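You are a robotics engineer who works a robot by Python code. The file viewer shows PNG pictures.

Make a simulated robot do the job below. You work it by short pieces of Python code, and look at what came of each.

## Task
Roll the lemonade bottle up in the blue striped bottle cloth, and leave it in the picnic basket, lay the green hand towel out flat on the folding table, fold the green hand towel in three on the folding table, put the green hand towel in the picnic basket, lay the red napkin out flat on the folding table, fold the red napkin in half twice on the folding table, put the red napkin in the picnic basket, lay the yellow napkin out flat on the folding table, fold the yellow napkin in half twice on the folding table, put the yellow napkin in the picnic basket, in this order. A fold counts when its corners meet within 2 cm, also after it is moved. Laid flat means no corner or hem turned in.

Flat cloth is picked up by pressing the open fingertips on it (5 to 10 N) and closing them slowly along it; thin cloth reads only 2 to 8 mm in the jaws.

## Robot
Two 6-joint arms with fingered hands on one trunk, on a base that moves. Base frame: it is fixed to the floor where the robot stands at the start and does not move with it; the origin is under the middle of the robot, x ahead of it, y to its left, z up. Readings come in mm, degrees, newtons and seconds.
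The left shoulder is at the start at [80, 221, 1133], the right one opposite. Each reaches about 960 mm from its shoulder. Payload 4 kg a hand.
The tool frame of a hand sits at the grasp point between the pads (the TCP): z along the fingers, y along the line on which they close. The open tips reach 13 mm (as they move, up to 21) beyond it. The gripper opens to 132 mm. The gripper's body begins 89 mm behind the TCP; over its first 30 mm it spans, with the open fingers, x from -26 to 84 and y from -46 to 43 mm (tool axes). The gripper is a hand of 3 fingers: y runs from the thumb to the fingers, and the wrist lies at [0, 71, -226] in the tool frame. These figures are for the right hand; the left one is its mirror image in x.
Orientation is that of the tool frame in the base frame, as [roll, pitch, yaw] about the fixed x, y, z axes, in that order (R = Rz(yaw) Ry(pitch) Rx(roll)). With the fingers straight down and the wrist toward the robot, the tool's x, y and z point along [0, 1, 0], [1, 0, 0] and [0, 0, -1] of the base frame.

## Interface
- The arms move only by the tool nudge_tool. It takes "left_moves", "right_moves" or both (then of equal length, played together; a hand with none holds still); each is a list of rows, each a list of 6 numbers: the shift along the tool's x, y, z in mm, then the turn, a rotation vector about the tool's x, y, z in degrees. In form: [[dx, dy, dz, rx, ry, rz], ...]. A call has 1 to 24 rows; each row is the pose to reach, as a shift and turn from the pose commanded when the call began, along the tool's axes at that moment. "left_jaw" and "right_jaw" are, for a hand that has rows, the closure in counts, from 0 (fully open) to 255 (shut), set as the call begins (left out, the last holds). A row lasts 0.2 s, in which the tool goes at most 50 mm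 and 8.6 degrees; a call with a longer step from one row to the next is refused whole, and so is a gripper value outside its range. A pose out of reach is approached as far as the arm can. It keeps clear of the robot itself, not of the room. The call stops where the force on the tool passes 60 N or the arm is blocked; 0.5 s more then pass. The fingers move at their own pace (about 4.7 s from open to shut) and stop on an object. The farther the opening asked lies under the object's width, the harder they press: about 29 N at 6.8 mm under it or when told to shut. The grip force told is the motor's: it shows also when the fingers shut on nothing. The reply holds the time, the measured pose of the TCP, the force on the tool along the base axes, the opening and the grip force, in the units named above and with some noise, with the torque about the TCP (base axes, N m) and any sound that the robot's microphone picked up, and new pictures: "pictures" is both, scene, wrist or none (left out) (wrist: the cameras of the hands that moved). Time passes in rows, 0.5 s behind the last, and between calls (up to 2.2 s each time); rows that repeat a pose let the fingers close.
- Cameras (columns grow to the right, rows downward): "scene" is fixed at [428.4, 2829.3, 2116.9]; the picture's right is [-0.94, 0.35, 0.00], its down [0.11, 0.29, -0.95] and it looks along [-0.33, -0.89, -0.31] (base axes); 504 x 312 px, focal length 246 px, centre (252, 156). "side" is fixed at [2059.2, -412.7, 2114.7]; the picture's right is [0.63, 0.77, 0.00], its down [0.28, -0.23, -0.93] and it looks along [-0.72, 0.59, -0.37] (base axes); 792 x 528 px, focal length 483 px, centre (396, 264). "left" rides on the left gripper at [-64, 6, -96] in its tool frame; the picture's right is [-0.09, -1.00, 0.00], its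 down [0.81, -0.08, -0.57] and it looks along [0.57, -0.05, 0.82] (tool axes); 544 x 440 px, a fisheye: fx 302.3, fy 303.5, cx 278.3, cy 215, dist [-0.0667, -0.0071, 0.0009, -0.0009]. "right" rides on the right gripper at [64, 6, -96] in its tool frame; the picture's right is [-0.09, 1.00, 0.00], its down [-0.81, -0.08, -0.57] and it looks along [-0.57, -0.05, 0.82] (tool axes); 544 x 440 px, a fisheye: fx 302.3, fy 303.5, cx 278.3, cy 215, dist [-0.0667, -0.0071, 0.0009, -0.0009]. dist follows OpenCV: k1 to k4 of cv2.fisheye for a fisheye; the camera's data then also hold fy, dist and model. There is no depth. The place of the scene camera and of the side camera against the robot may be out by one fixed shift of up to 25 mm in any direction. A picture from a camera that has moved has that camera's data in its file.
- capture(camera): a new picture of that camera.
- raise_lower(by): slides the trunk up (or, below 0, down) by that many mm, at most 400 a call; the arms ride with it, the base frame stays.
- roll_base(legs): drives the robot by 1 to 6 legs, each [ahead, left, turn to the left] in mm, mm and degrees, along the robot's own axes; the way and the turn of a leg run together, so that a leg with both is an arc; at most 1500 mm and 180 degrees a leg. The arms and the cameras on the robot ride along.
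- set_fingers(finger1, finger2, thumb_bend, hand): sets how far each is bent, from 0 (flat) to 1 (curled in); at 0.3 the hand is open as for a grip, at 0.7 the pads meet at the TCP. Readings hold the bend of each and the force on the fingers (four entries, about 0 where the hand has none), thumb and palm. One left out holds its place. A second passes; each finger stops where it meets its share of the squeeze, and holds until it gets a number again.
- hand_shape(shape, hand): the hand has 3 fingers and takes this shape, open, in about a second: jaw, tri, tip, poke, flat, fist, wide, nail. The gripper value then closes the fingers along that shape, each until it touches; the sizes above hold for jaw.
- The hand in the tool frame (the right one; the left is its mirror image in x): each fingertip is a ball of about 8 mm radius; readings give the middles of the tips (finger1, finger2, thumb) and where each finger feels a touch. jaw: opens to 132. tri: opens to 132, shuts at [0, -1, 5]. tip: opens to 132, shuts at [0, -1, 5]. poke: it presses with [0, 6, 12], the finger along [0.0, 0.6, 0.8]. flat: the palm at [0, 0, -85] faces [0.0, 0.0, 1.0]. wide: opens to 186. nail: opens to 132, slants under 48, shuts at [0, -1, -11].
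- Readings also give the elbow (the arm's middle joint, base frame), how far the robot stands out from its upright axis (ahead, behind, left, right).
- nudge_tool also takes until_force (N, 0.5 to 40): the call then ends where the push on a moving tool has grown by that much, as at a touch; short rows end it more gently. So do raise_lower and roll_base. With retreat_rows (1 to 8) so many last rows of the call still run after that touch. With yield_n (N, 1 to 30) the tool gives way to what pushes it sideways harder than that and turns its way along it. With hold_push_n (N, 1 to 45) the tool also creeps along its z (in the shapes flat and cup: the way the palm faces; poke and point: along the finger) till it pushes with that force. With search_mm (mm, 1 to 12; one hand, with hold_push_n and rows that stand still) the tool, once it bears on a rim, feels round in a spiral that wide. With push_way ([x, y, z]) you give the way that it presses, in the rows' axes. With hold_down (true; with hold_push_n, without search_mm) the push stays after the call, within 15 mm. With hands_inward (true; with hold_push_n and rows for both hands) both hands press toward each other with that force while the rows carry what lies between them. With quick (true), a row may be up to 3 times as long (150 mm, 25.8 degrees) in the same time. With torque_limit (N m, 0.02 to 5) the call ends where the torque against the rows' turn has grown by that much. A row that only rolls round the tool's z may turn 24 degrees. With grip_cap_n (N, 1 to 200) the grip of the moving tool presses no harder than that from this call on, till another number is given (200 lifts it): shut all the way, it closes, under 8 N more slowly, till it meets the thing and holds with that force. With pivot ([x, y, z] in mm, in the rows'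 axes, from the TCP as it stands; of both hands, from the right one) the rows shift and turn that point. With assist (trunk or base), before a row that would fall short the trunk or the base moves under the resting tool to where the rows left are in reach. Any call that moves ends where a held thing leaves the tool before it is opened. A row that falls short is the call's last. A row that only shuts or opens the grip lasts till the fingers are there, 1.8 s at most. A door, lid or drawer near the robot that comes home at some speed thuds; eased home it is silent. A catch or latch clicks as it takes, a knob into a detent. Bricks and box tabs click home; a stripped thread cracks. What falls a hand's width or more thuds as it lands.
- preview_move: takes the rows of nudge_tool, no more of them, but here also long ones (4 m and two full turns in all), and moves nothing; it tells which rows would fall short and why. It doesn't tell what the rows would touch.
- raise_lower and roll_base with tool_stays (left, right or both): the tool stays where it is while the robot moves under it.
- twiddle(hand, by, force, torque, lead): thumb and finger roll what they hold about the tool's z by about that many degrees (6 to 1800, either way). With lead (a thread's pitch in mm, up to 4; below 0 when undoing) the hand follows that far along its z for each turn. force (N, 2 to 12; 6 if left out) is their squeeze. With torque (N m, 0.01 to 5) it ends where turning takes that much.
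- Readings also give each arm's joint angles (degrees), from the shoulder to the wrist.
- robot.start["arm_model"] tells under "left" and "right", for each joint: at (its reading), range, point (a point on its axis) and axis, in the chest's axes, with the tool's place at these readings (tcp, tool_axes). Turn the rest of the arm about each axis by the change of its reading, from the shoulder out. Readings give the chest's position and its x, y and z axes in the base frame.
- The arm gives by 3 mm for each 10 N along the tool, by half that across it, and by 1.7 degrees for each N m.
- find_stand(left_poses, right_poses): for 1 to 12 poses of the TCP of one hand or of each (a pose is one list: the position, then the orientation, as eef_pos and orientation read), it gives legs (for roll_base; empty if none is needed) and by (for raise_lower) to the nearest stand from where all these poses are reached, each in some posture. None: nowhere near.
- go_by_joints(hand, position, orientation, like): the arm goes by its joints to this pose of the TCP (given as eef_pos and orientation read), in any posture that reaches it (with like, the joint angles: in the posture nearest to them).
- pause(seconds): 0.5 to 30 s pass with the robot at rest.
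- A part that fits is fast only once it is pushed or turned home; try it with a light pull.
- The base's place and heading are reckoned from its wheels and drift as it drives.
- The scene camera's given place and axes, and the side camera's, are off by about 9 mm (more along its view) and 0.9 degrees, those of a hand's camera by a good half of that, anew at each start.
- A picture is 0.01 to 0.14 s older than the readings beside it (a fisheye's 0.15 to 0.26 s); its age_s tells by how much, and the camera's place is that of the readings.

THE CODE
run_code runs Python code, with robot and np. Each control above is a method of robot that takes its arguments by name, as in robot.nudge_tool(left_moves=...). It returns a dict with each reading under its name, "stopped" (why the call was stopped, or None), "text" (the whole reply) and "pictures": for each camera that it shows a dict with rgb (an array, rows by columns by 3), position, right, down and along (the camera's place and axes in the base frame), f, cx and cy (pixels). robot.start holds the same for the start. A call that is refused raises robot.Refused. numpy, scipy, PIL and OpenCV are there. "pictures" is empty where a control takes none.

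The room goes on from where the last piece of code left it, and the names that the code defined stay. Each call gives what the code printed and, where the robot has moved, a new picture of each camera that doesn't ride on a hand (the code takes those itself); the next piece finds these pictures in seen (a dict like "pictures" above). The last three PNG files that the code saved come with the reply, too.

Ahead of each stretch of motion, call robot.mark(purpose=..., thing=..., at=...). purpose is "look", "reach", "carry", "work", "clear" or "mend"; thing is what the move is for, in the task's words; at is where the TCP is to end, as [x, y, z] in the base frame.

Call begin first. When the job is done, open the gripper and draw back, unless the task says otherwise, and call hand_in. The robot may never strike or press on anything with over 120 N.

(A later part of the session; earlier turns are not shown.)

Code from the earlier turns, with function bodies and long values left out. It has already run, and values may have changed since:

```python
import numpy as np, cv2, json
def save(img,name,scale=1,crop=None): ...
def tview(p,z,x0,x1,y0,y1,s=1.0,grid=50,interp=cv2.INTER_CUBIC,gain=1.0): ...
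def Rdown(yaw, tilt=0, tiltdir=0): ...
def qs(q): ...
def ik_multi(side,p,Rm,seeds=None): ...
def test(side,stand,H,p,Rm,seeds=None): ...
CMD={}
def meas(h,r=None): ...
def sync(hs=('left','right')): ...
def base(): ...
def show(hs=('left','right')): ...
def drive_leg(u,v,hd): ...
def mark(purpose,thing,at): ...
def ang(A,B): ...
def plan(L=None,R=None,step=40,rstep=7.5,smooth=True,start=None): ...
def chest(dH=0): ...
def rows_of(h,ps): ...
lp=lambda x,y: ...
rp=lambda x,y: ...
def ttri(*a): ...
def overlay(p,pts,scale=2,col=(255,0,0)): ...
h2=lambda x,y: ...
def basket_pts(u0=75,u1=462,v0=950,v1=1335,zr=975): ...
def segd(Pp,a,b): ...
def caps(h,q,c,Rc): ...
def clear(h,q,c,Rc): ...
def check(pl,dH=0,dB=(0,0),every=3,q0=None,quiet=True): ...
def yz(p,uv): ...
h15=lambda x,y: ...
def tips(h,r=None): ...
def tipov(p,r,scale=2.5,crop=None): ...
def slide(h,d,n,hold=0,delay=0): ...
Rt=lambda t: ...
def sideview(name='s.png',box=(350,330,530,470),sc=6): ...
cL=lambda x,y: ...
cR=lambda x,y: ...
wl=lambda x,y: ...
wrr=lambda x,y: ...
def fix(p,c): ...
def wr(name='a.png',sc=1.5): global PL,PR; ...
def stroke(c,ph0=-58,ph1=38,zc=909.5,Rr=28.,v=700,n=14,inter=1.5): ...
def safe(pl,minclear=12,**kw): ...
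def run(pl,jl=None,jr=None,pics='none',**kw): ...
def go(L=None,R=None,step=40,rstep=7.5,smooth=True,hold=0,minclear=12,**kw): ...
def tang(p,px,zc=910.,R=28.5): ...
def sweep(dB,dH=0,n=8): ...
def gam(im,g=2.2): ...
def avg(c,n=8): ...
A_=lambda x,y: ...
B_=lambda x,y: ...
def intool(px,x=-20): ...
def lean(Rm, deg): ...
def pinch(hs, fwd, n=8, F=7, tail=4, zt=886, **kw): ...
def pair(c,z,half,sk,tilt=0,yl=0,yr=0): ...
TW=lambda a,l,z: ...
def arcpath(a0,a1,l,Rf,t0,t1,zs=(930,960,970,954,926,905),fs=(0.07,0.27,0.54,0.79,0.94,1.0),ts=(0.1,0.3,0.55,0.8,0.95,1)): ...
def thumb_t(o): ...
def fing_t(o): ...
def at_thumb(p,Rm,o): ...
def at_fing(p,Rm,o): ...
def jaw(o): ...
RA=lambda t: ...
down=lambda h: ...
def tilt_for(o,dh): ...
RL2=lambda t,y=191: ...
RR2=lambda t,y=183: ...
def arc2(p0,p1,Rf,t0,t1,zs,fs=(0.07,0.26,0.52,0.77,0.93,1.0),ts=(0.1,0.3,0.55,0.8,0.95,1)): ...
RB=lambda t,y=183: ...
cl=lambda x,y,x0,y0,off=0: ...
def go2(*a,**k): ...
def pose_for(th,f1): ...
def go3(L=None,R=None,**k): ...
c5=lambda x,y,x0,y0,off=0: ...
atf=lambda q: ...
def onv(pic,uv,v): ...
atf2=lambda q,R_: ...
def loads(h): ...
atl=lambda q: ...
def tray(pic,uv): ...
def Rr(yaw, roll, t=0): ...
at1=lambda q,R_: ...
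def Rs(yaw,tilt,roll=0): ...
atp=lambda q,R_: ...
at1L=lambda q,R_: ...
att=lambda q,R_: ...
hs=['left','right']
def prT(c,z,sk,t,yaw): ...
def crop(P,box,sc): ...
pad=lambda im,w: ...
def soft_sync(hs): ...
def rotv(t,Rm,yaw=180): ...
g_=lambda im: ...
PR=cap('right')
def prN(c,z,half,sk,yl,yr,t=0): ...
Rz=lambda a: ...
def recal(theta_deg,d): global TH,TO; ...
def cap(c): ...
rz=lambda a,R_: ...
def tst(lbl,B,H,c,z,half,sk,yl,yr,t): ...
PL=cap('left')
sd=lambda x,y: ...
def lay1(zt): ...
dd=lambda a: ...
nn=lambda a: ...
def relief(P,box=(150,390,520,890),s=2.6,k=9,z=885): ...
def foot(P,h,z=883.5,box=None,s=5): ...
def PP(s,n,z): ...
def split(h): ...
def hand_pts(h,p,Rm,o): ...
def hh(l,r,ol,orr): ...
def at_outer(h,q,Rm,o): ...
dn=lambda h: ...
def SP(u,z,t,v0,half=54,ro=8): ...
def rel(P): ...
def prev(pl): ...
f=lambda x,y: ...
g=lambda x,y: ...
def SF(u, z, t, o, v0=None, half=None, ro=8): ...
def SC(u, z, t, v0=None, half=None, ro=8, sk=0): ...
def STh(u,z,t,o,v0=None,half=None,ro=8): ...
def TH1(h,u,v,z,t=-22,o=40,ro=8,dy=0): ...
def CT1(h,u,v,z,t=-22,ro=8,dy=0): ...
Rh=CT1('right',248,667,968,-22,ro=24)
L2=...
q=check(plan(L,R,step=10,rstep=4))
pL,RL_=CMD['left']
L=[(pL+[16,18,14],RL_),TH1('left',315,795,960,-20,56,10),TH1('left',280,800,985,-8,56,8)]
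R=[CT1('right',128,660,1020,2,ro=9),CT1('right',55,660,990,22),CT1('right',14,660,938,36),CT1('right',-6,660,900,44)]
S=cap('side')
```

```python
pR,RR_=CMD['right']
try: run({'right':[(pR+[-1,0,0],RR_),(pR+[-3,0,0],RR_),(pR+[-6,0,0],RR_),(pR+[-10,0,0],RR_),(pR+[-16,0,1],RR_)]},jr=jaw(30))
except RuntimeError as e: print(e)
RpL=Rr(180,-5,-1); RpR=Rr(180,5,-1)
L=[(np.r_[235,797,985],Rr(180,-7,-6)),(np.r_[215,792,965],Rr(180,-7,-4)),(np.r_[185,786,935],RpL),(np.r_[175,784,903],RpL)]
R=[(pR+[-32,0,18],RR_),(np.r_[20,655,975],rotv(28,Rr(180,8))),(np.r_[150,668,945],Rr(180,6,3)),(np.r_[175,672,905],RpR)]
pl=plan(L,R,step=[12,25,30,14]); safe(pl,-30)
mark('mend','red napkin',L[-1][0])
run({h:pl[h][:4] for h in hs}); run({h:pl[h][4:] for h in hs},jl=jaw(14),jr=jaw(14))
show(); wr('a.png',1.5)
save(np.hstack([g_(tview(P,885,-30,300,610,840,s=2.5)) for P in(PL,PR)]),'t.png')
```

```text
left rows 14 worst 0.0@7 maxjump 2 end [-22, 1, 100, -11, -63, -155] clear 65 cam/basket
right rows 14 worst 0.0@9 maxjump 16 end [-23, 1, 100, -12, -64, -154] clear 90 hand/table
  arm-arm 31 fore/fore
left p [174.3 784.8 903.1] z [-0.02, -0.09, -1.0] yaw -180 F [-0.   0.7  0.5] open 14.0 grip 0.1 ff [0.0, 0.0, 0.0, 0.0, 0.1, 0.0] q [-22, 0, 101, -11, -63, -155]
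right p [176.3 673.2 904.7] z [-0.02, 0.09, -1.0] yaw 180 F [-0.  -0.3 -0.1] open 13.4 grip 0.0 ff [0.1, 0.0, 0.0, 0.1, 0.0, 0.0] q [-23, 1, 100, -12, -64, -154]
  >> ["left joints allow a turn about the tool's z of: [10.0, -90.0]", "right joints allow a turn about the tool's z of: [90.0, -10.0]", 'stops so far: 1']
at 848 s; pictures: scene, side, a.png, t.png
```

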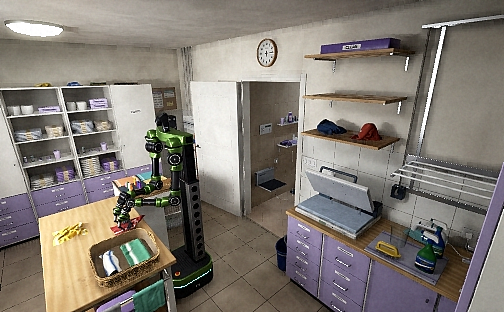

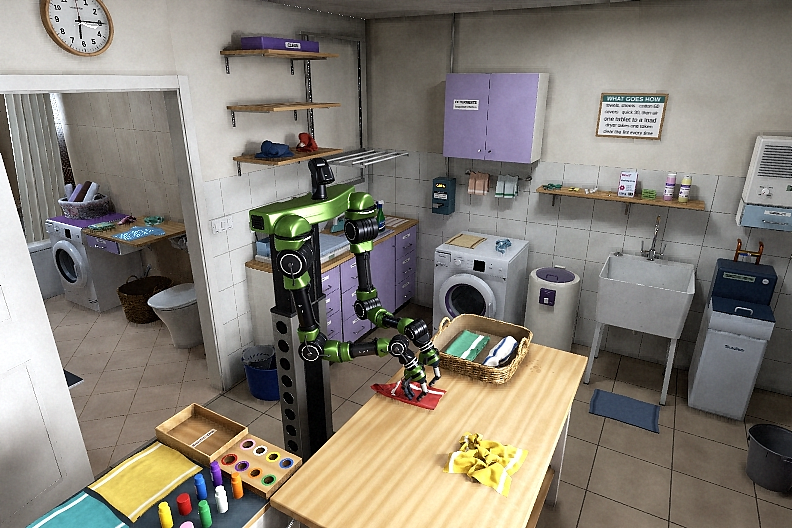

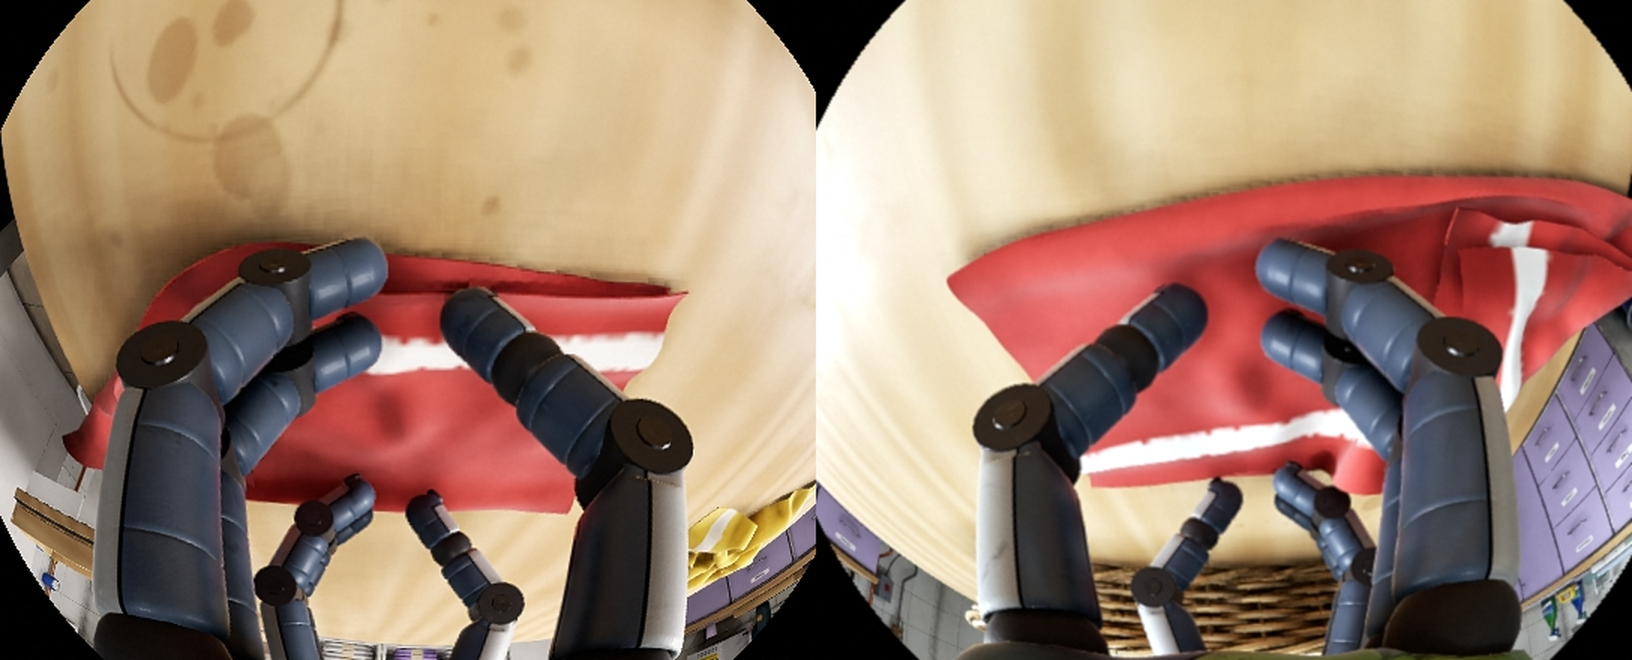

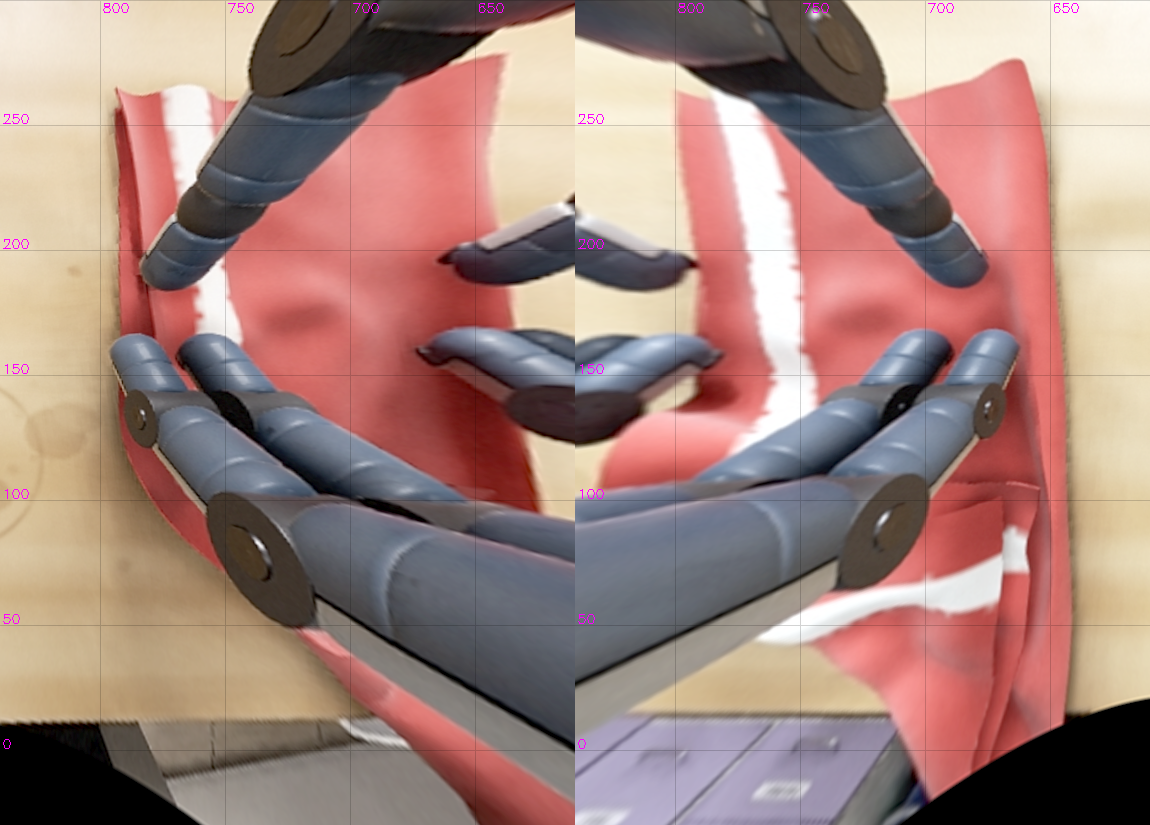

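```python
RpL=Rr(180,-5,-1.5); RpR=Rr(180,5,-1.5)
go([(np.r_[178,768,901],RpL)],[(np.r_[178,663,903],RpR)],step=8,minclear=-14)
run(plan([(np.r_[178,768,888],RpL)],[(np.r_[178,663,888],RpR)],step=2),until_force=3); soft_sync(hs)
pl={h:[CMD[h]]*4+slide(h,(-142,0,0),12) for h in hs}
mark('mend','red napkin',pl['left'][-1][0])
run(safe(pl,-30),hold_push_n=3.5)
show(); wr('a.png',1.5); save(avg('scene',10),'s.png',12,(100,195,180,260))
```

```text
left rows 3 worst 0.0@1 maxjump 1 end [-24, 2, 98, -12, -64, -153] clear 70 cam/basket
right rows 3 worst 0.0@1 maxjump 1 end [-21, 1, 100, -10, -64, -156] clear 88 hand/table
  arm-arm 24 fore/fore
left rows 16 worst 0.0@0 maxjump 2 end [-35, -17, 116, -19, -65, -140] clear 78 cam/basket
right rows 16 worst 0.0@0 maxjump 2 end [-33, -18, 117, -18, -64, -142] clear 81 hand/table
  arm-arm 24 fore/fore
left p [ 35.1 768.6 896.1] z [-0.02, -0.09, -1.0] yaw -180 F [-0.1  1.1  3.2] open 13.0 grip 0.1 ff [0.0, 0.1, 0.1, 0.0, 0.1, 0.0] q [-36, -17, 116, -20, -65, -140]
right p [ 37.  663.9 895.7] z [-0.03, 0.09, -1.0] yaw 180 F [ 0.6 -0.4  0.9] open 15.1 grip 0.0 ff [0.1, 0.1, 0.0, 0.1, 0.3, 0.0] q [-32, -18, 117, -18, -65, -143]
  >> ["left joints allow a turn about the tool's z of: [20.0, -70.0]", "right joints allow a turn about the tool's z of: [80.0, -20.0]", 'stops so far: 1']
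at 856 s; pictures: scene, side, a.png, s.png
```

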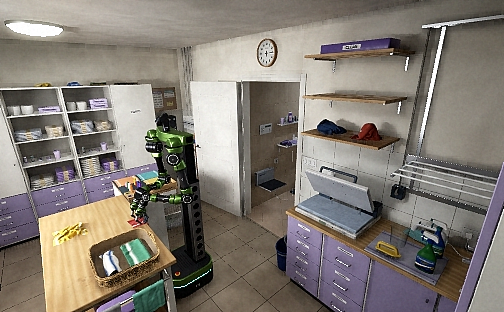

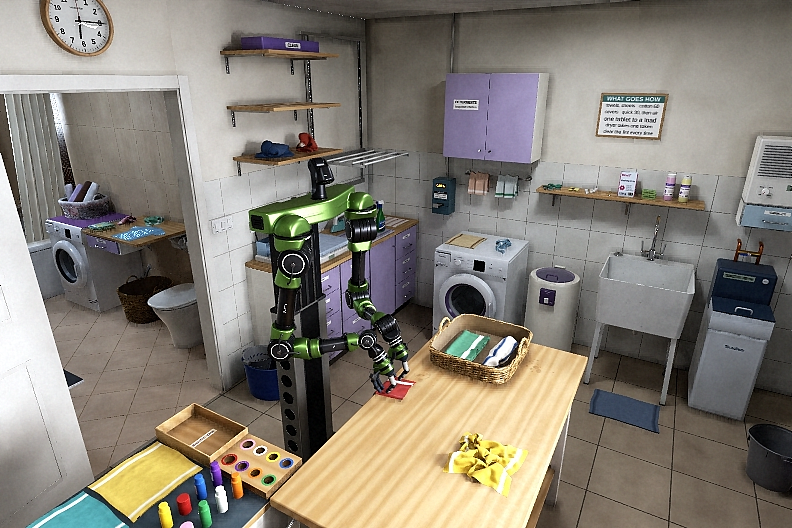

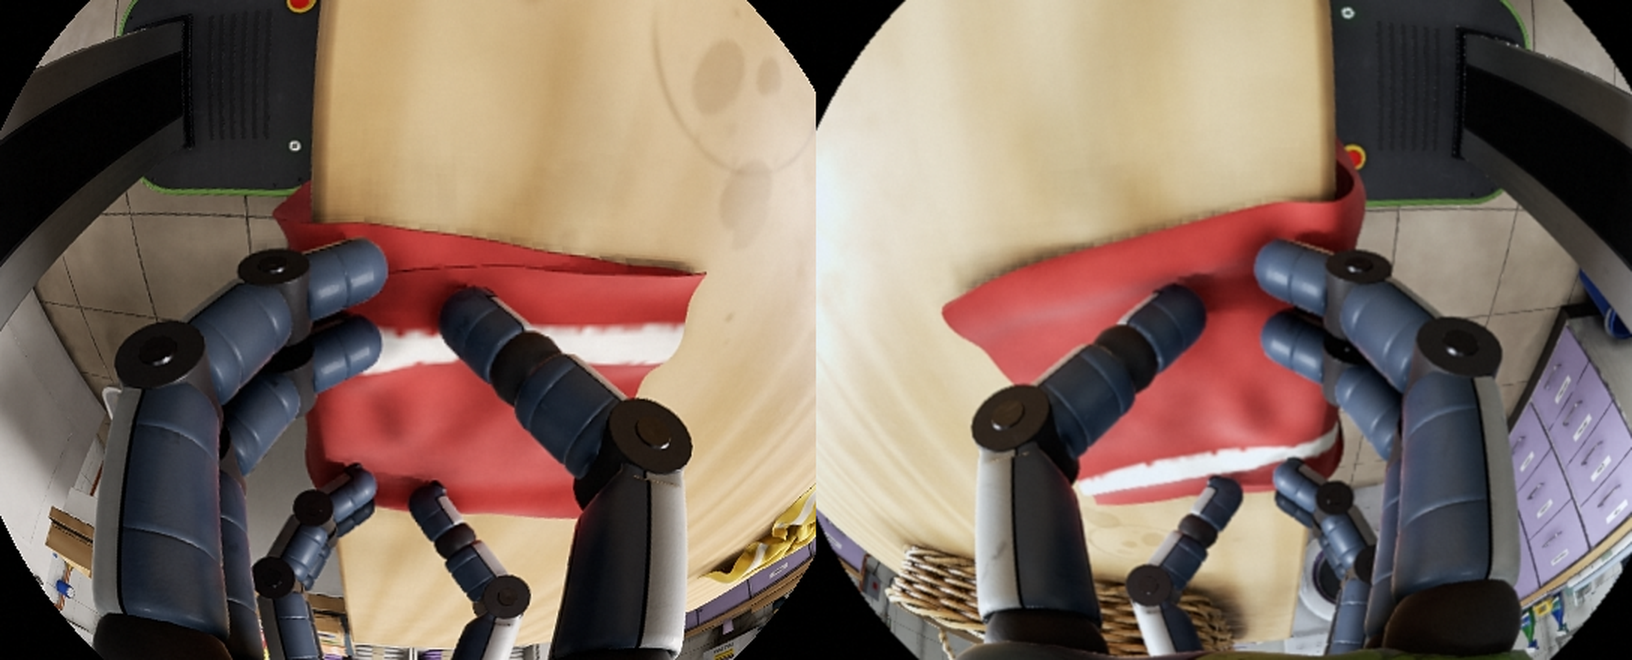

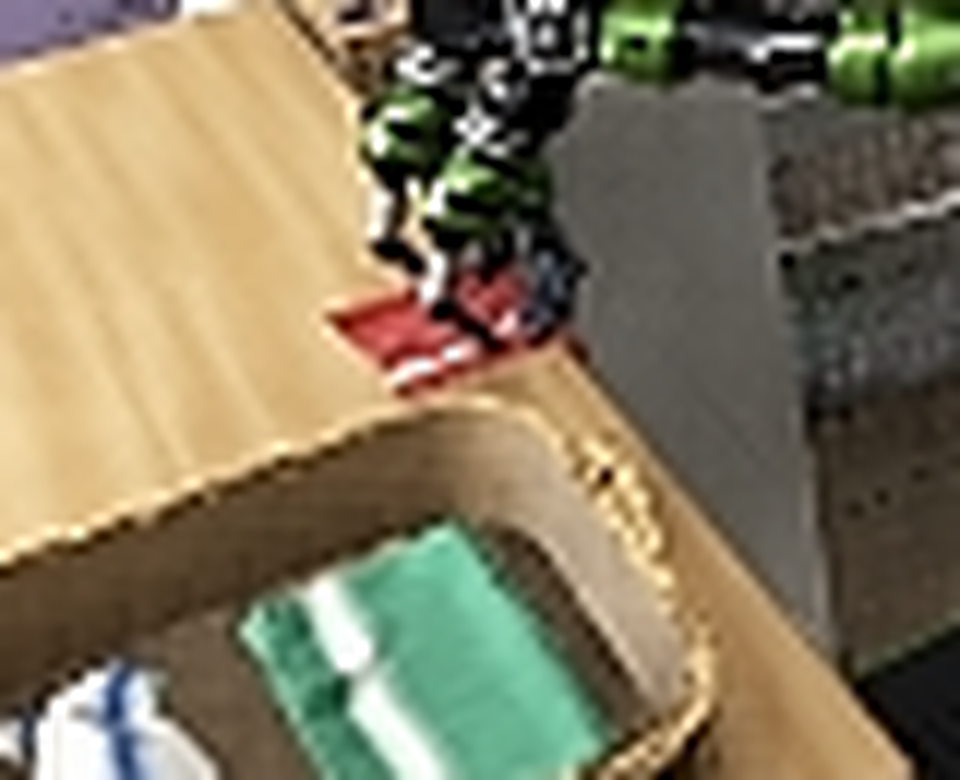

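```python
soft_sync(hs)
for h,Rm in(('left',RpL),('right',RpR)): CMD[h]=(CMD[h][0],CMD[h][1])
pl={h:slide(h,(141,0,0),12) for h in hs}
mark('mend','red napkin',pl['left'][-1][0])
run(safe(pl,-30),hold_push_n=3.5)
show(); wr('a.png',1.5); S=cap('side'); S['rgb']=avg('side',10); save(S['rgb'],'s.png',10,(365,355,460,420))
save(np.hstack([g_(tview(P,885,-40,300,610,840,s=2.5)) for P in(PL,PR)]),'t.png')
```

```text
left rows 12 worst 0.0@1 maxjump 2 end [-24, 2, 98, -12, -62, -153] clear 78 cam/basket
right rows 12 worst 0.0@3 maxjump 2 end [-21, 1, 98, -11, -63, -155] clear 80 hand/table
  arm-arm 24 fore/fore
left p [176.1 768.2 895.6] z [-0.03, -0.09, -1.0] yaw -180 F [-1.8  0.3  4. ] open 14.2 grip 0.1 ff [0.1, 0.0, 0.0, 0.0, 0.0, 0.0] q [-24, 2, 98, -12, -63, -152]
right p [177.6 664.  895.9] z [-0.03, 0.09, -1.0] yaw 180 F [-1.5 -0.4  3.9] open 14.5 grip 0.1 ff [0.1, 0.0, 0.0, 0.0, 1.9, 0.0] q [-21, 1, 99, -11, -63, -155]
  >> ["left joints allow a turn about the tool's z of: [10.0, -90.0]", "right joints allow a turn about the tool's z of: [90.0, -10.0]", 'stops so far: 1']
at 860 s; pictures: scene, side, a.png, s.png, t.png
```

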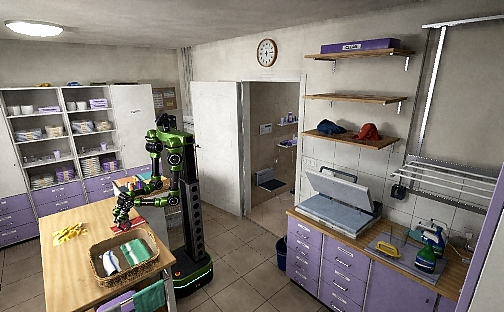

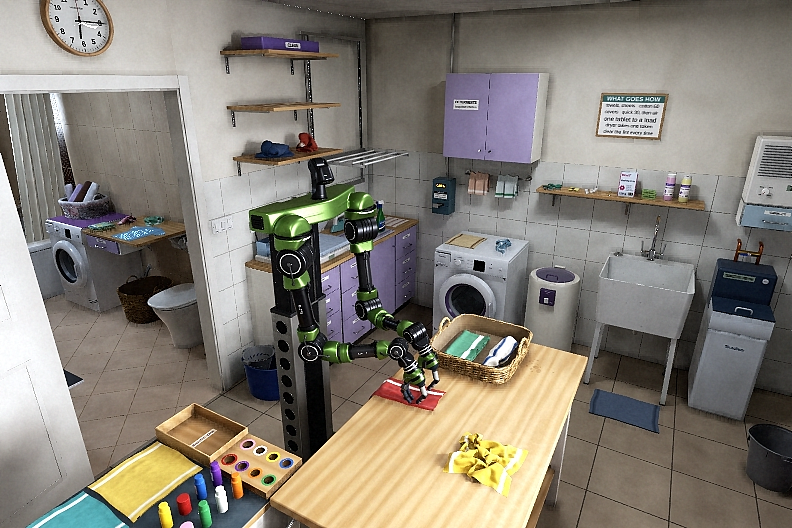

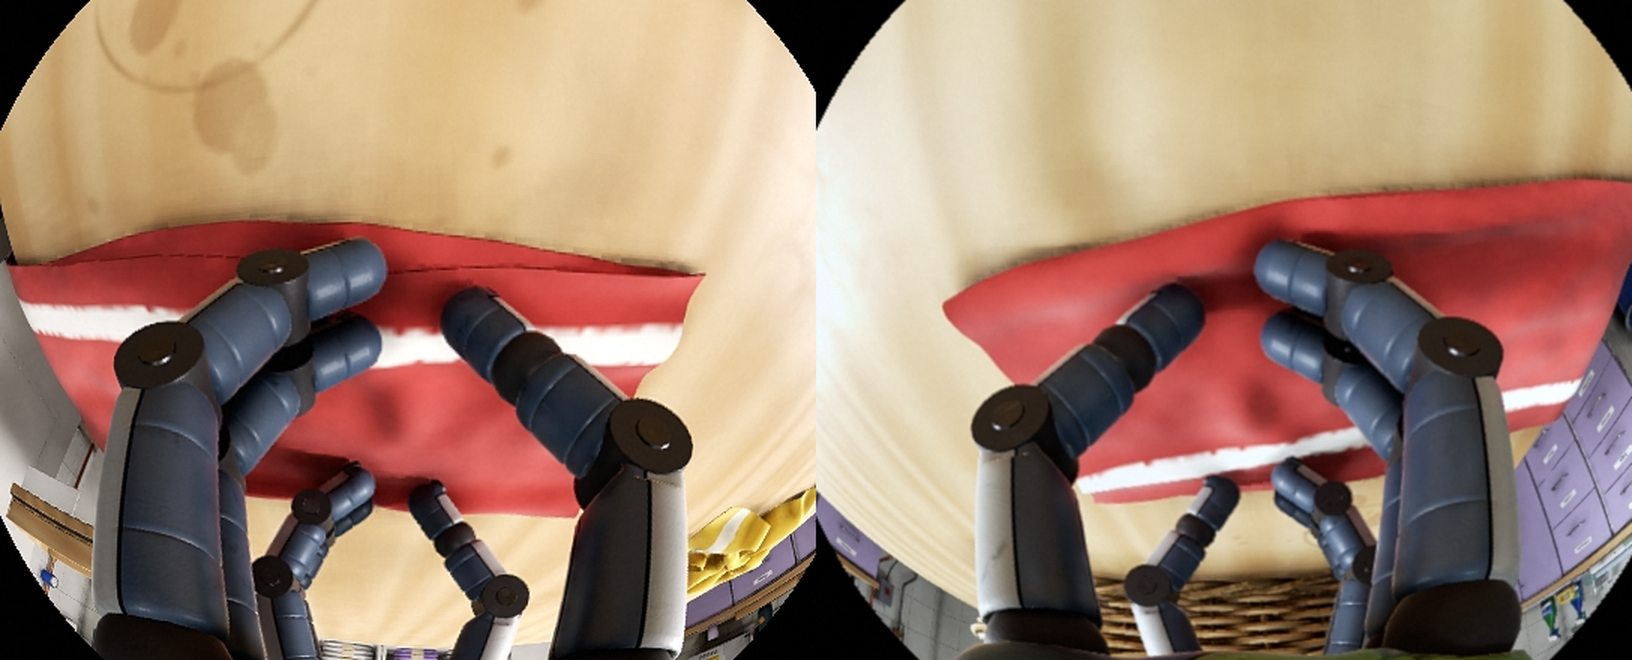

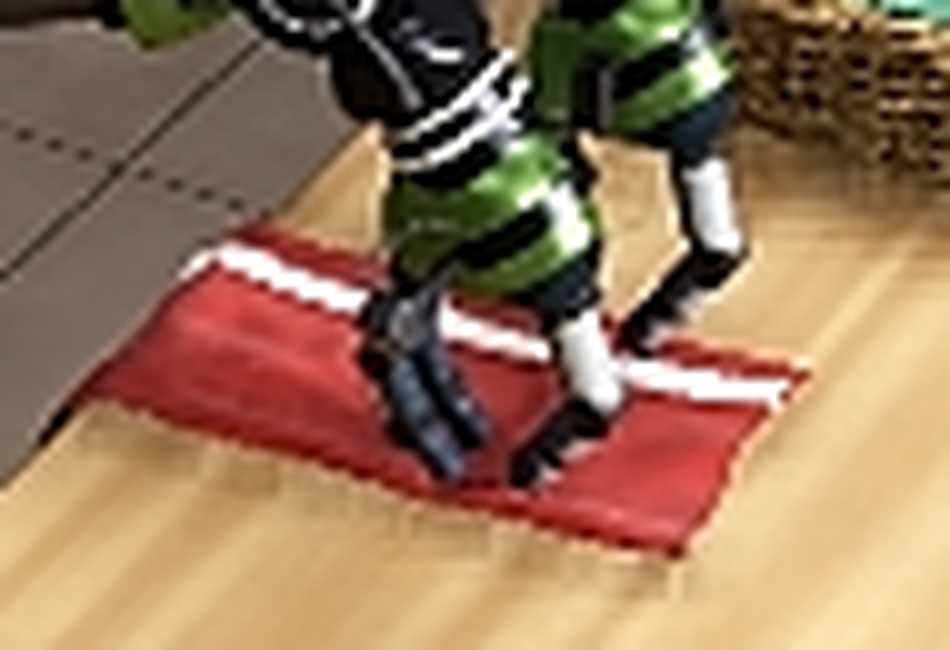

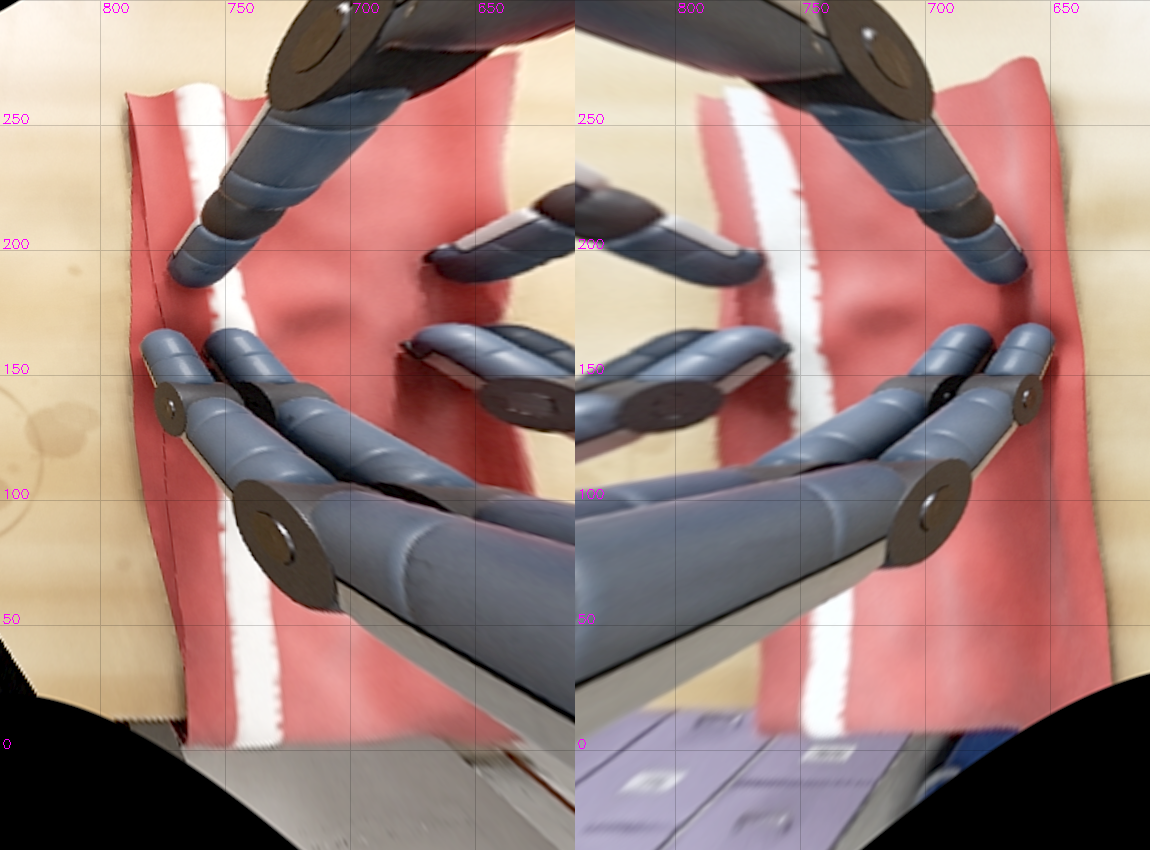

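```python
soft_sync(hs)
run({'left':slide('left',(8,0,0),3),'right':slide('right',(2,0,0),3)}); sync()
V0=700; HF=52
pL,RL_=CMD['left']; pR,RR_=CMD['right']
a=SP(70,965,22,705,half=53); b=SF(-52,905,43,70)
L=[(pL+[0,0,20],RL_),a[0],b[0]]; R=[(pR+[0,0,20],RR_),a[1],b[1]]
pl=plan(L,R,step=[10,30,25]); safe(pl,-30)
mark('reach','red napkin',b[0][0])
run({h:pl[h][:2] for h in hs}); run({h:pl[h][2:] for h in hs},jl=jaw(70),jr=jaw(70))
show(); wr('a.png',1.5)
```

```text
left rows 11 worst 0.0@4 maxjump 13 end [-83, -33, 114, -85, -76, -77] clear 80 cam/basket
right rows 11 worst 0.0@3 maxjump 17 end [-80, -40, 117, -87, -73, -73] clear 90 hand/table
  arm-arm 25 fore/fore
left p [-23.4 752.9 936.3] z [0.68, -0.13, -0.73] yaw 180 F [1.6 0.1 1.6] open 69.4 grip 0.1 ff [0.1, 0.0, 0.0, 0.0, 0.0, 0.0] q [-82, -32, 114, -85, -76, -78]
right p [-23.9 647.4 935.5] z [0.67, 0.14, -0.73] yaw 180 F [ 0.3 -1.3 -1.4] open 69.7 grip 0.0 ff [0.0, 0.0, 0.0, 0.1, 0.0, 0.0] q [-80, -40, 117, -87, -73, -73]
  >> ["left joints allow a turn about the tool's z of: [60.0, -270.0]", "right joints allow a turn about the tool's z of: [290.0, -50.0]", 'stops so far: 1']
at 865 s; pictures: scene, side, a.png
```

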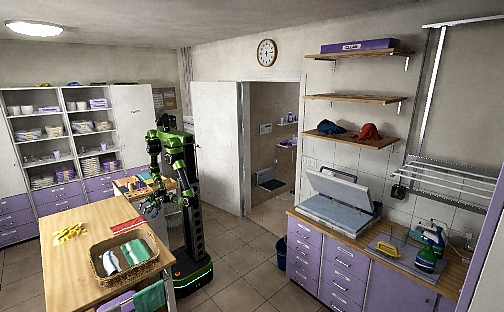

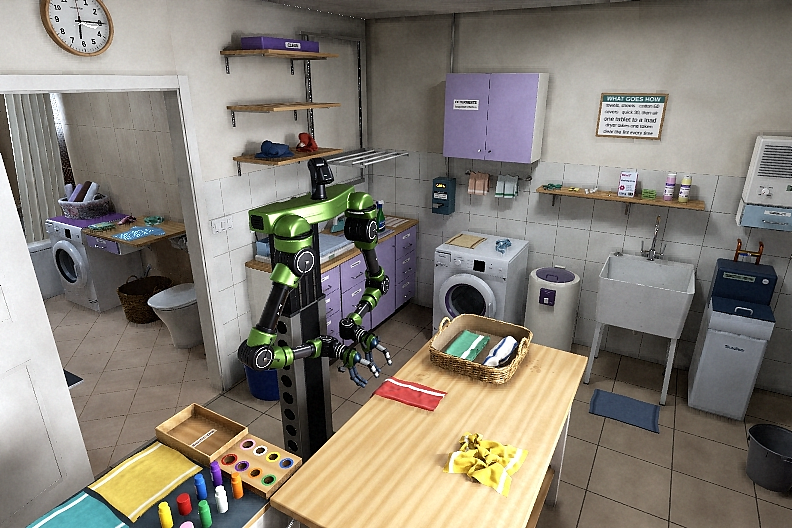

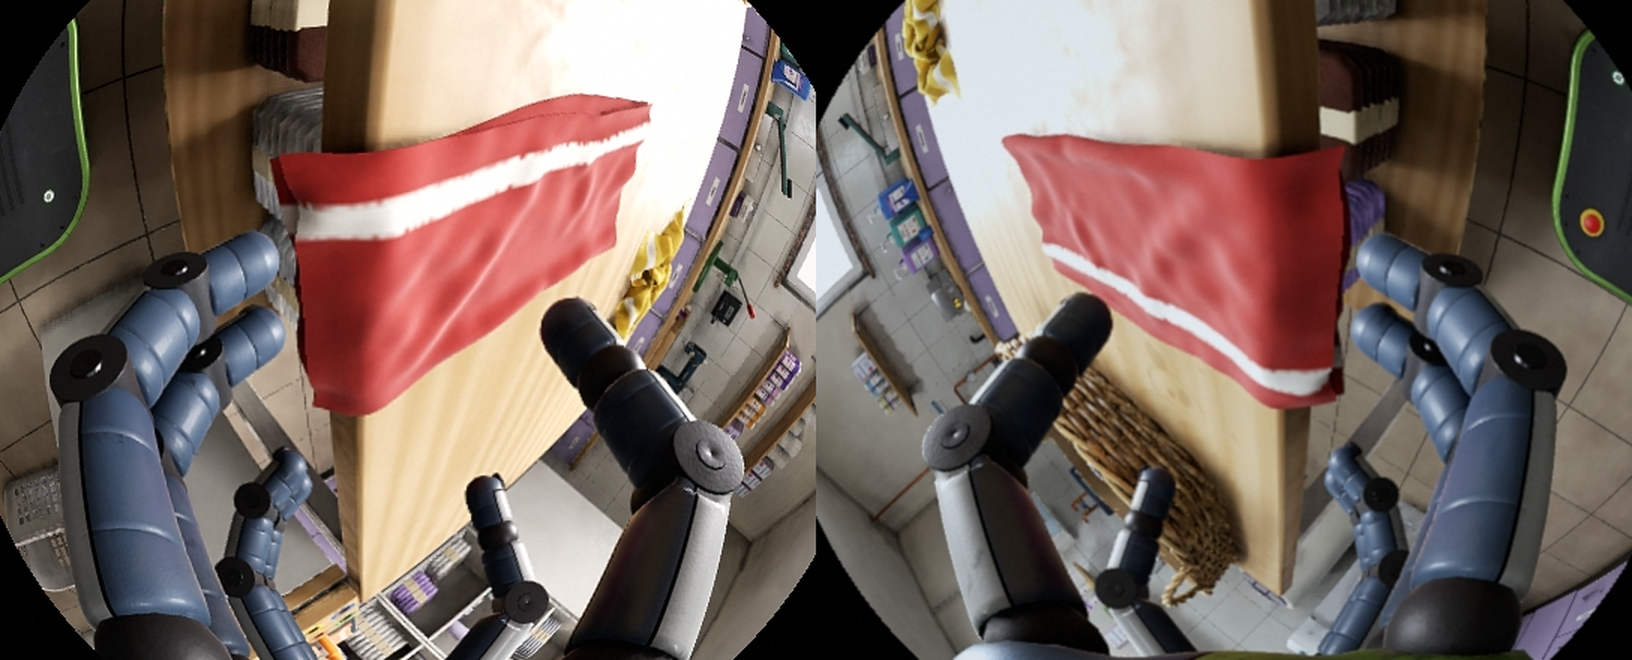

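```python
PL['rgb']=avg('left',5); PR['rgb']=avg('right',5)
print('hem top',ttri((PL,f(283,156)),(PR,g(1337,402))))
print('hem bottom',ttri((PL,f(270,159)),(PR,g(1344,396))))
print('fold corner',ttri((PL,f(313,406)),(PR,g(1346,146))))
save(np.hstack([g_(crop(PL,(160,80,260,290),5)),g_(crop(PR,(290,80,390,290),5))]),'b.png')
S=cap('side'); S['rgb']=avg('side',8)
save(np.hstack([g_(tview(P,883,-60,340,590,860,s=1.8)) for P in(PL,PR,S)]),'t.png')
```

```text
hem top (array([-20.2, 770.6, 861.8]), array([0.1, 0.1]))
hem bottom (array([-22.4, 768.5, 857. ]), array([0.6, 0.6]))
fold corner (array([-14.4, 625.4, 862.3]), array([0.1, 0.1]))
at 865 s; pictures: b.png, t.png
```

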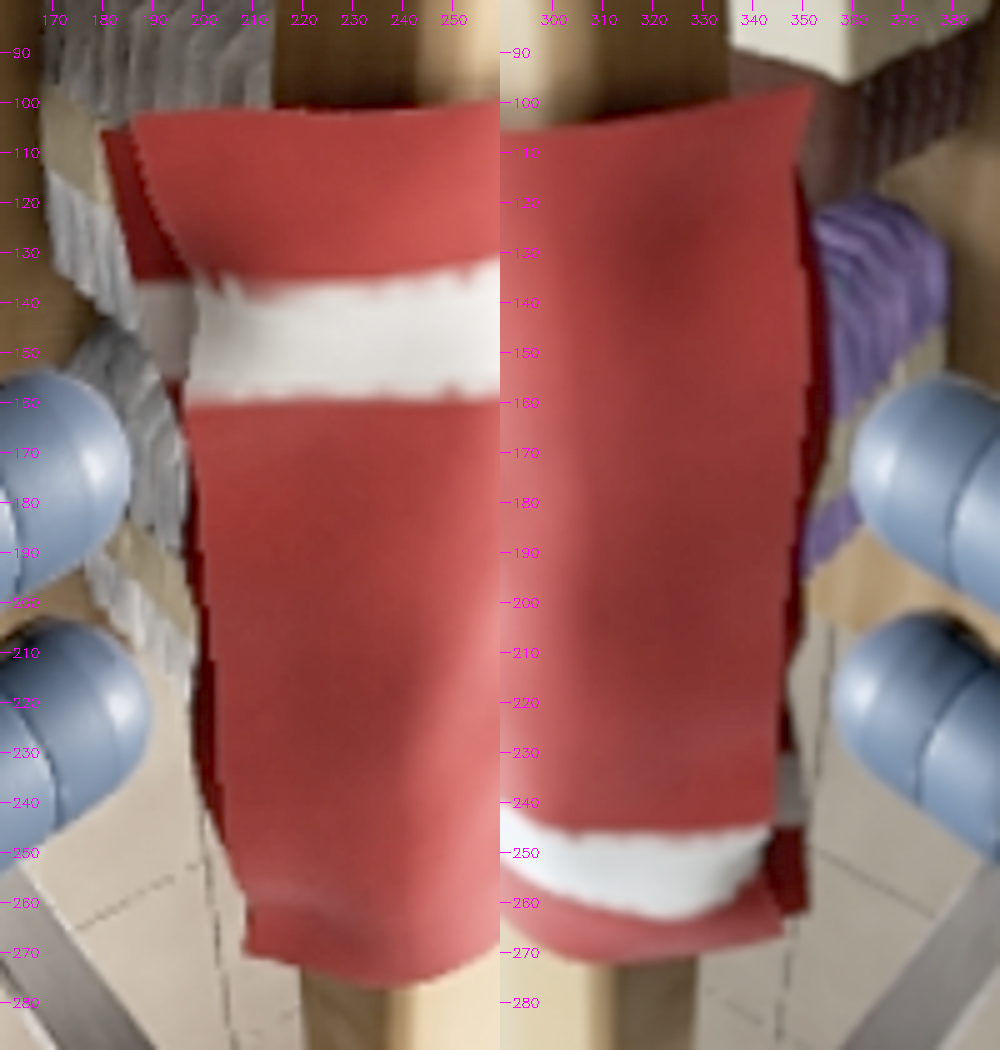

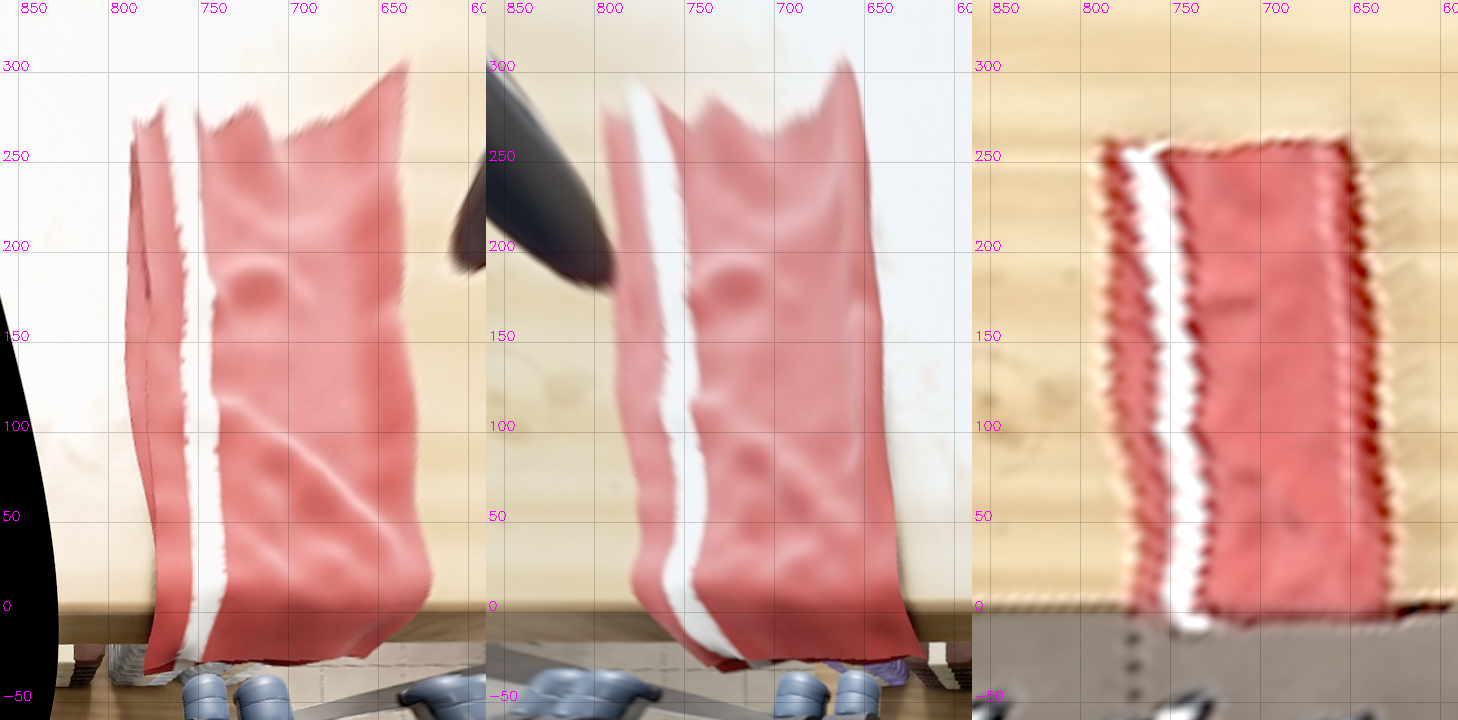

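```python
V0=698.5; HF=52.5
W_=[SF(-44,850,45,70),SF(-30,841.5,45,70),SF(-13,841.5,45,70),SF(-11.3,848,45,70),SF(-11.5,877,45,70)]
L=[w[0] for w in W_]; R=[w[1] for w in W_]
mark('reach','red napkin',L[-1][0])
go(L,R,step=[16,8,6,4,6],minclear=-30)
show(); print(tips('left').round(1),tips('right').round(1)); wr('a.png',1.5)
```

```text
left rows 15 worst 0.0@8 maxjump 4 end [-71, -30, 107, -91, -64, -72] clear 49 hand/table
right rows 15 worst 0.0@3 maxjump 4 end [-63, -37, 110, -95, -57, -68] clear 49 hand/table
  arm-arm 42 hand/hand
left p [ 16.  751.5 908.4] z [0.7, -0.13, -0.7] yaw 180 F [1.  0.  1.1] open 69.4 grip 0.0 ff [0.0, 0.1, 0.1, 0.1, 0.1, 0.0] q [-71, -30, 107, -91, -64, -73]
right p [ 15.7 645.5 907.7] z [0.7, 0.14, -0.7] yaw 180 F [ 0.6 -1.4 -1.8] open 69.7 grip 0.1 ff [0.1, 0.0, 0.1, 0.1, 0.1, 0.0] q [-63, -36, 110, -96, -57, -67]
  >> ["left joints allow a turn about the tool's z of: [50.0, -280.0]", "right joints allow a turn about the tool's z of: [300.0, -40.0]", 'stops so far: 1']
[[ -9.6 762.4 873.6]
 [-11.  739.4 876.4]
 [ 50.2 750.8 936.3]] [[ -8.8 634.1 872.4]
 [-10.7 658.1 874.9]
 [ 49.  646.5 935.4]]
at 869 s; pictures: scene, side, a.png
```

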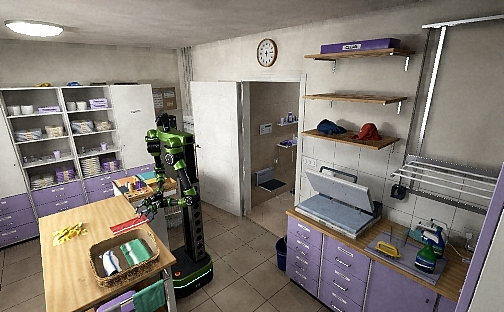

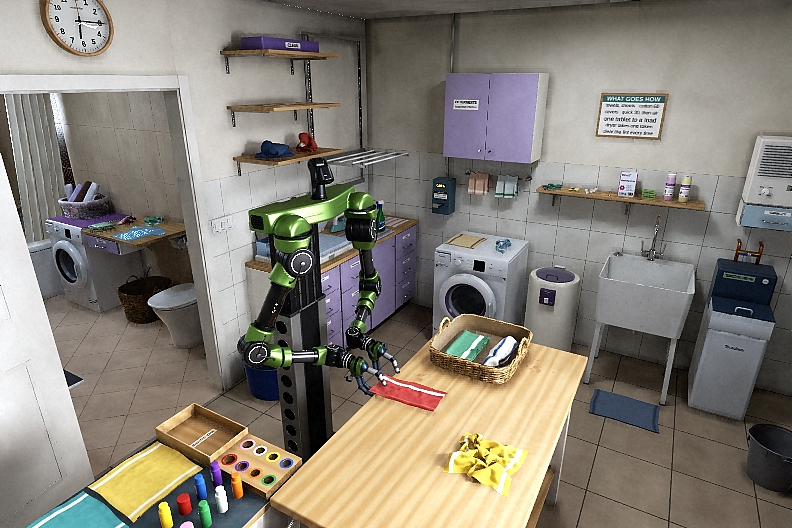

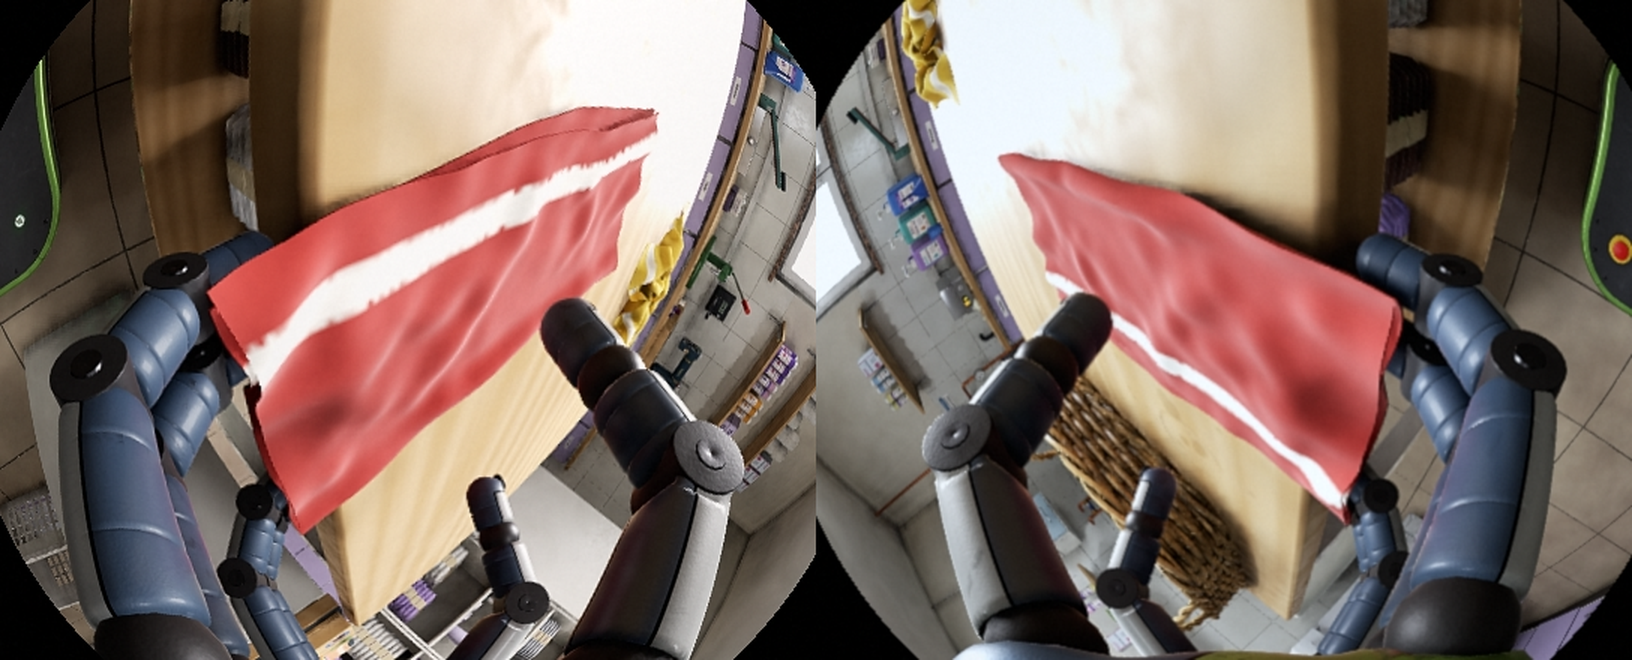

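```python
print('hem top',ttri((PL,f(207,291)),(PR,g(1349,524))))
print('fold corner',ttri((PL,f(299,533)),(PR,g(1397,302))))
n=12; pl={'left':[],'right':[]}
for k in range(1,n+1):
    o=69-(69+5)*min(1,(k+1)/(n+1)); w=SF(-12,877+6*k/n,45,o)
    pl['left'].append(w[0]); pl['right'].append(w[1])
for h in hs: pl[h]+=[pl[h][-1]]*4
run(safe(pl,-30),jl=255,jr=255,grip_cap_n=14)
show(); print(tips('left').round(1),tips('right').round(1)); wr('a.png',1.5)
```

```text
hem top (array([-27.7, 769.2, 888.2]), array([0.6, 0.6]))
fold corner (array([-24.2, 628.8, 893. ]), array([0.6, 0.6]))
left rows 16 worst 0.0@3 maxjump 1 end [-80, -30, 103, -90, -73, -69] clear 76 hand/table
right rows 16 worst 0.0@2 maxjump 2 end [-75, -37, 106, -93, -69, -64] clear 76 hand/table
  arm-arm 42 hand/hand
left p [-10.9 751.  888.2] z [0.7, -0.14, -0.7] yaw 180 F [ 2.2 -2.2  1.9] open 0.0 grip 13.5 ff [0.0, 0.1, 0.0, 0.0, 0.0, 0.0] q [-80, -30, 103, -90, -73, -69]
right p [-11.6 645.6 888. ] z [0.7, 0.14, -0.7] yaw 180 F [ 0.7  1.1 -0.6] open 0.0 grip 13.7 ff [0.0, 0.0, 0.1, 0.0, 0.0, 0.1] q [-76, -36, 106, -93, -69, -64]
  >> ["left joints allow a turn about the tool's z of: [60.0, -280.0]", "right joints allow a turn about the tool's z of: [290.0, -50.0]", 'stops so far: 1']
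[[ -9.6 762.4 878.6]
 [-10.  738.1 881.2]
 [ -3.3 750.2 889.5]] [[ -8.9 634.5 879.5]
 [-10.1 658.8 881.3]
 [ -2.3 646.  890.3]]
at 873 s; pictures: scene, side, a.png
```

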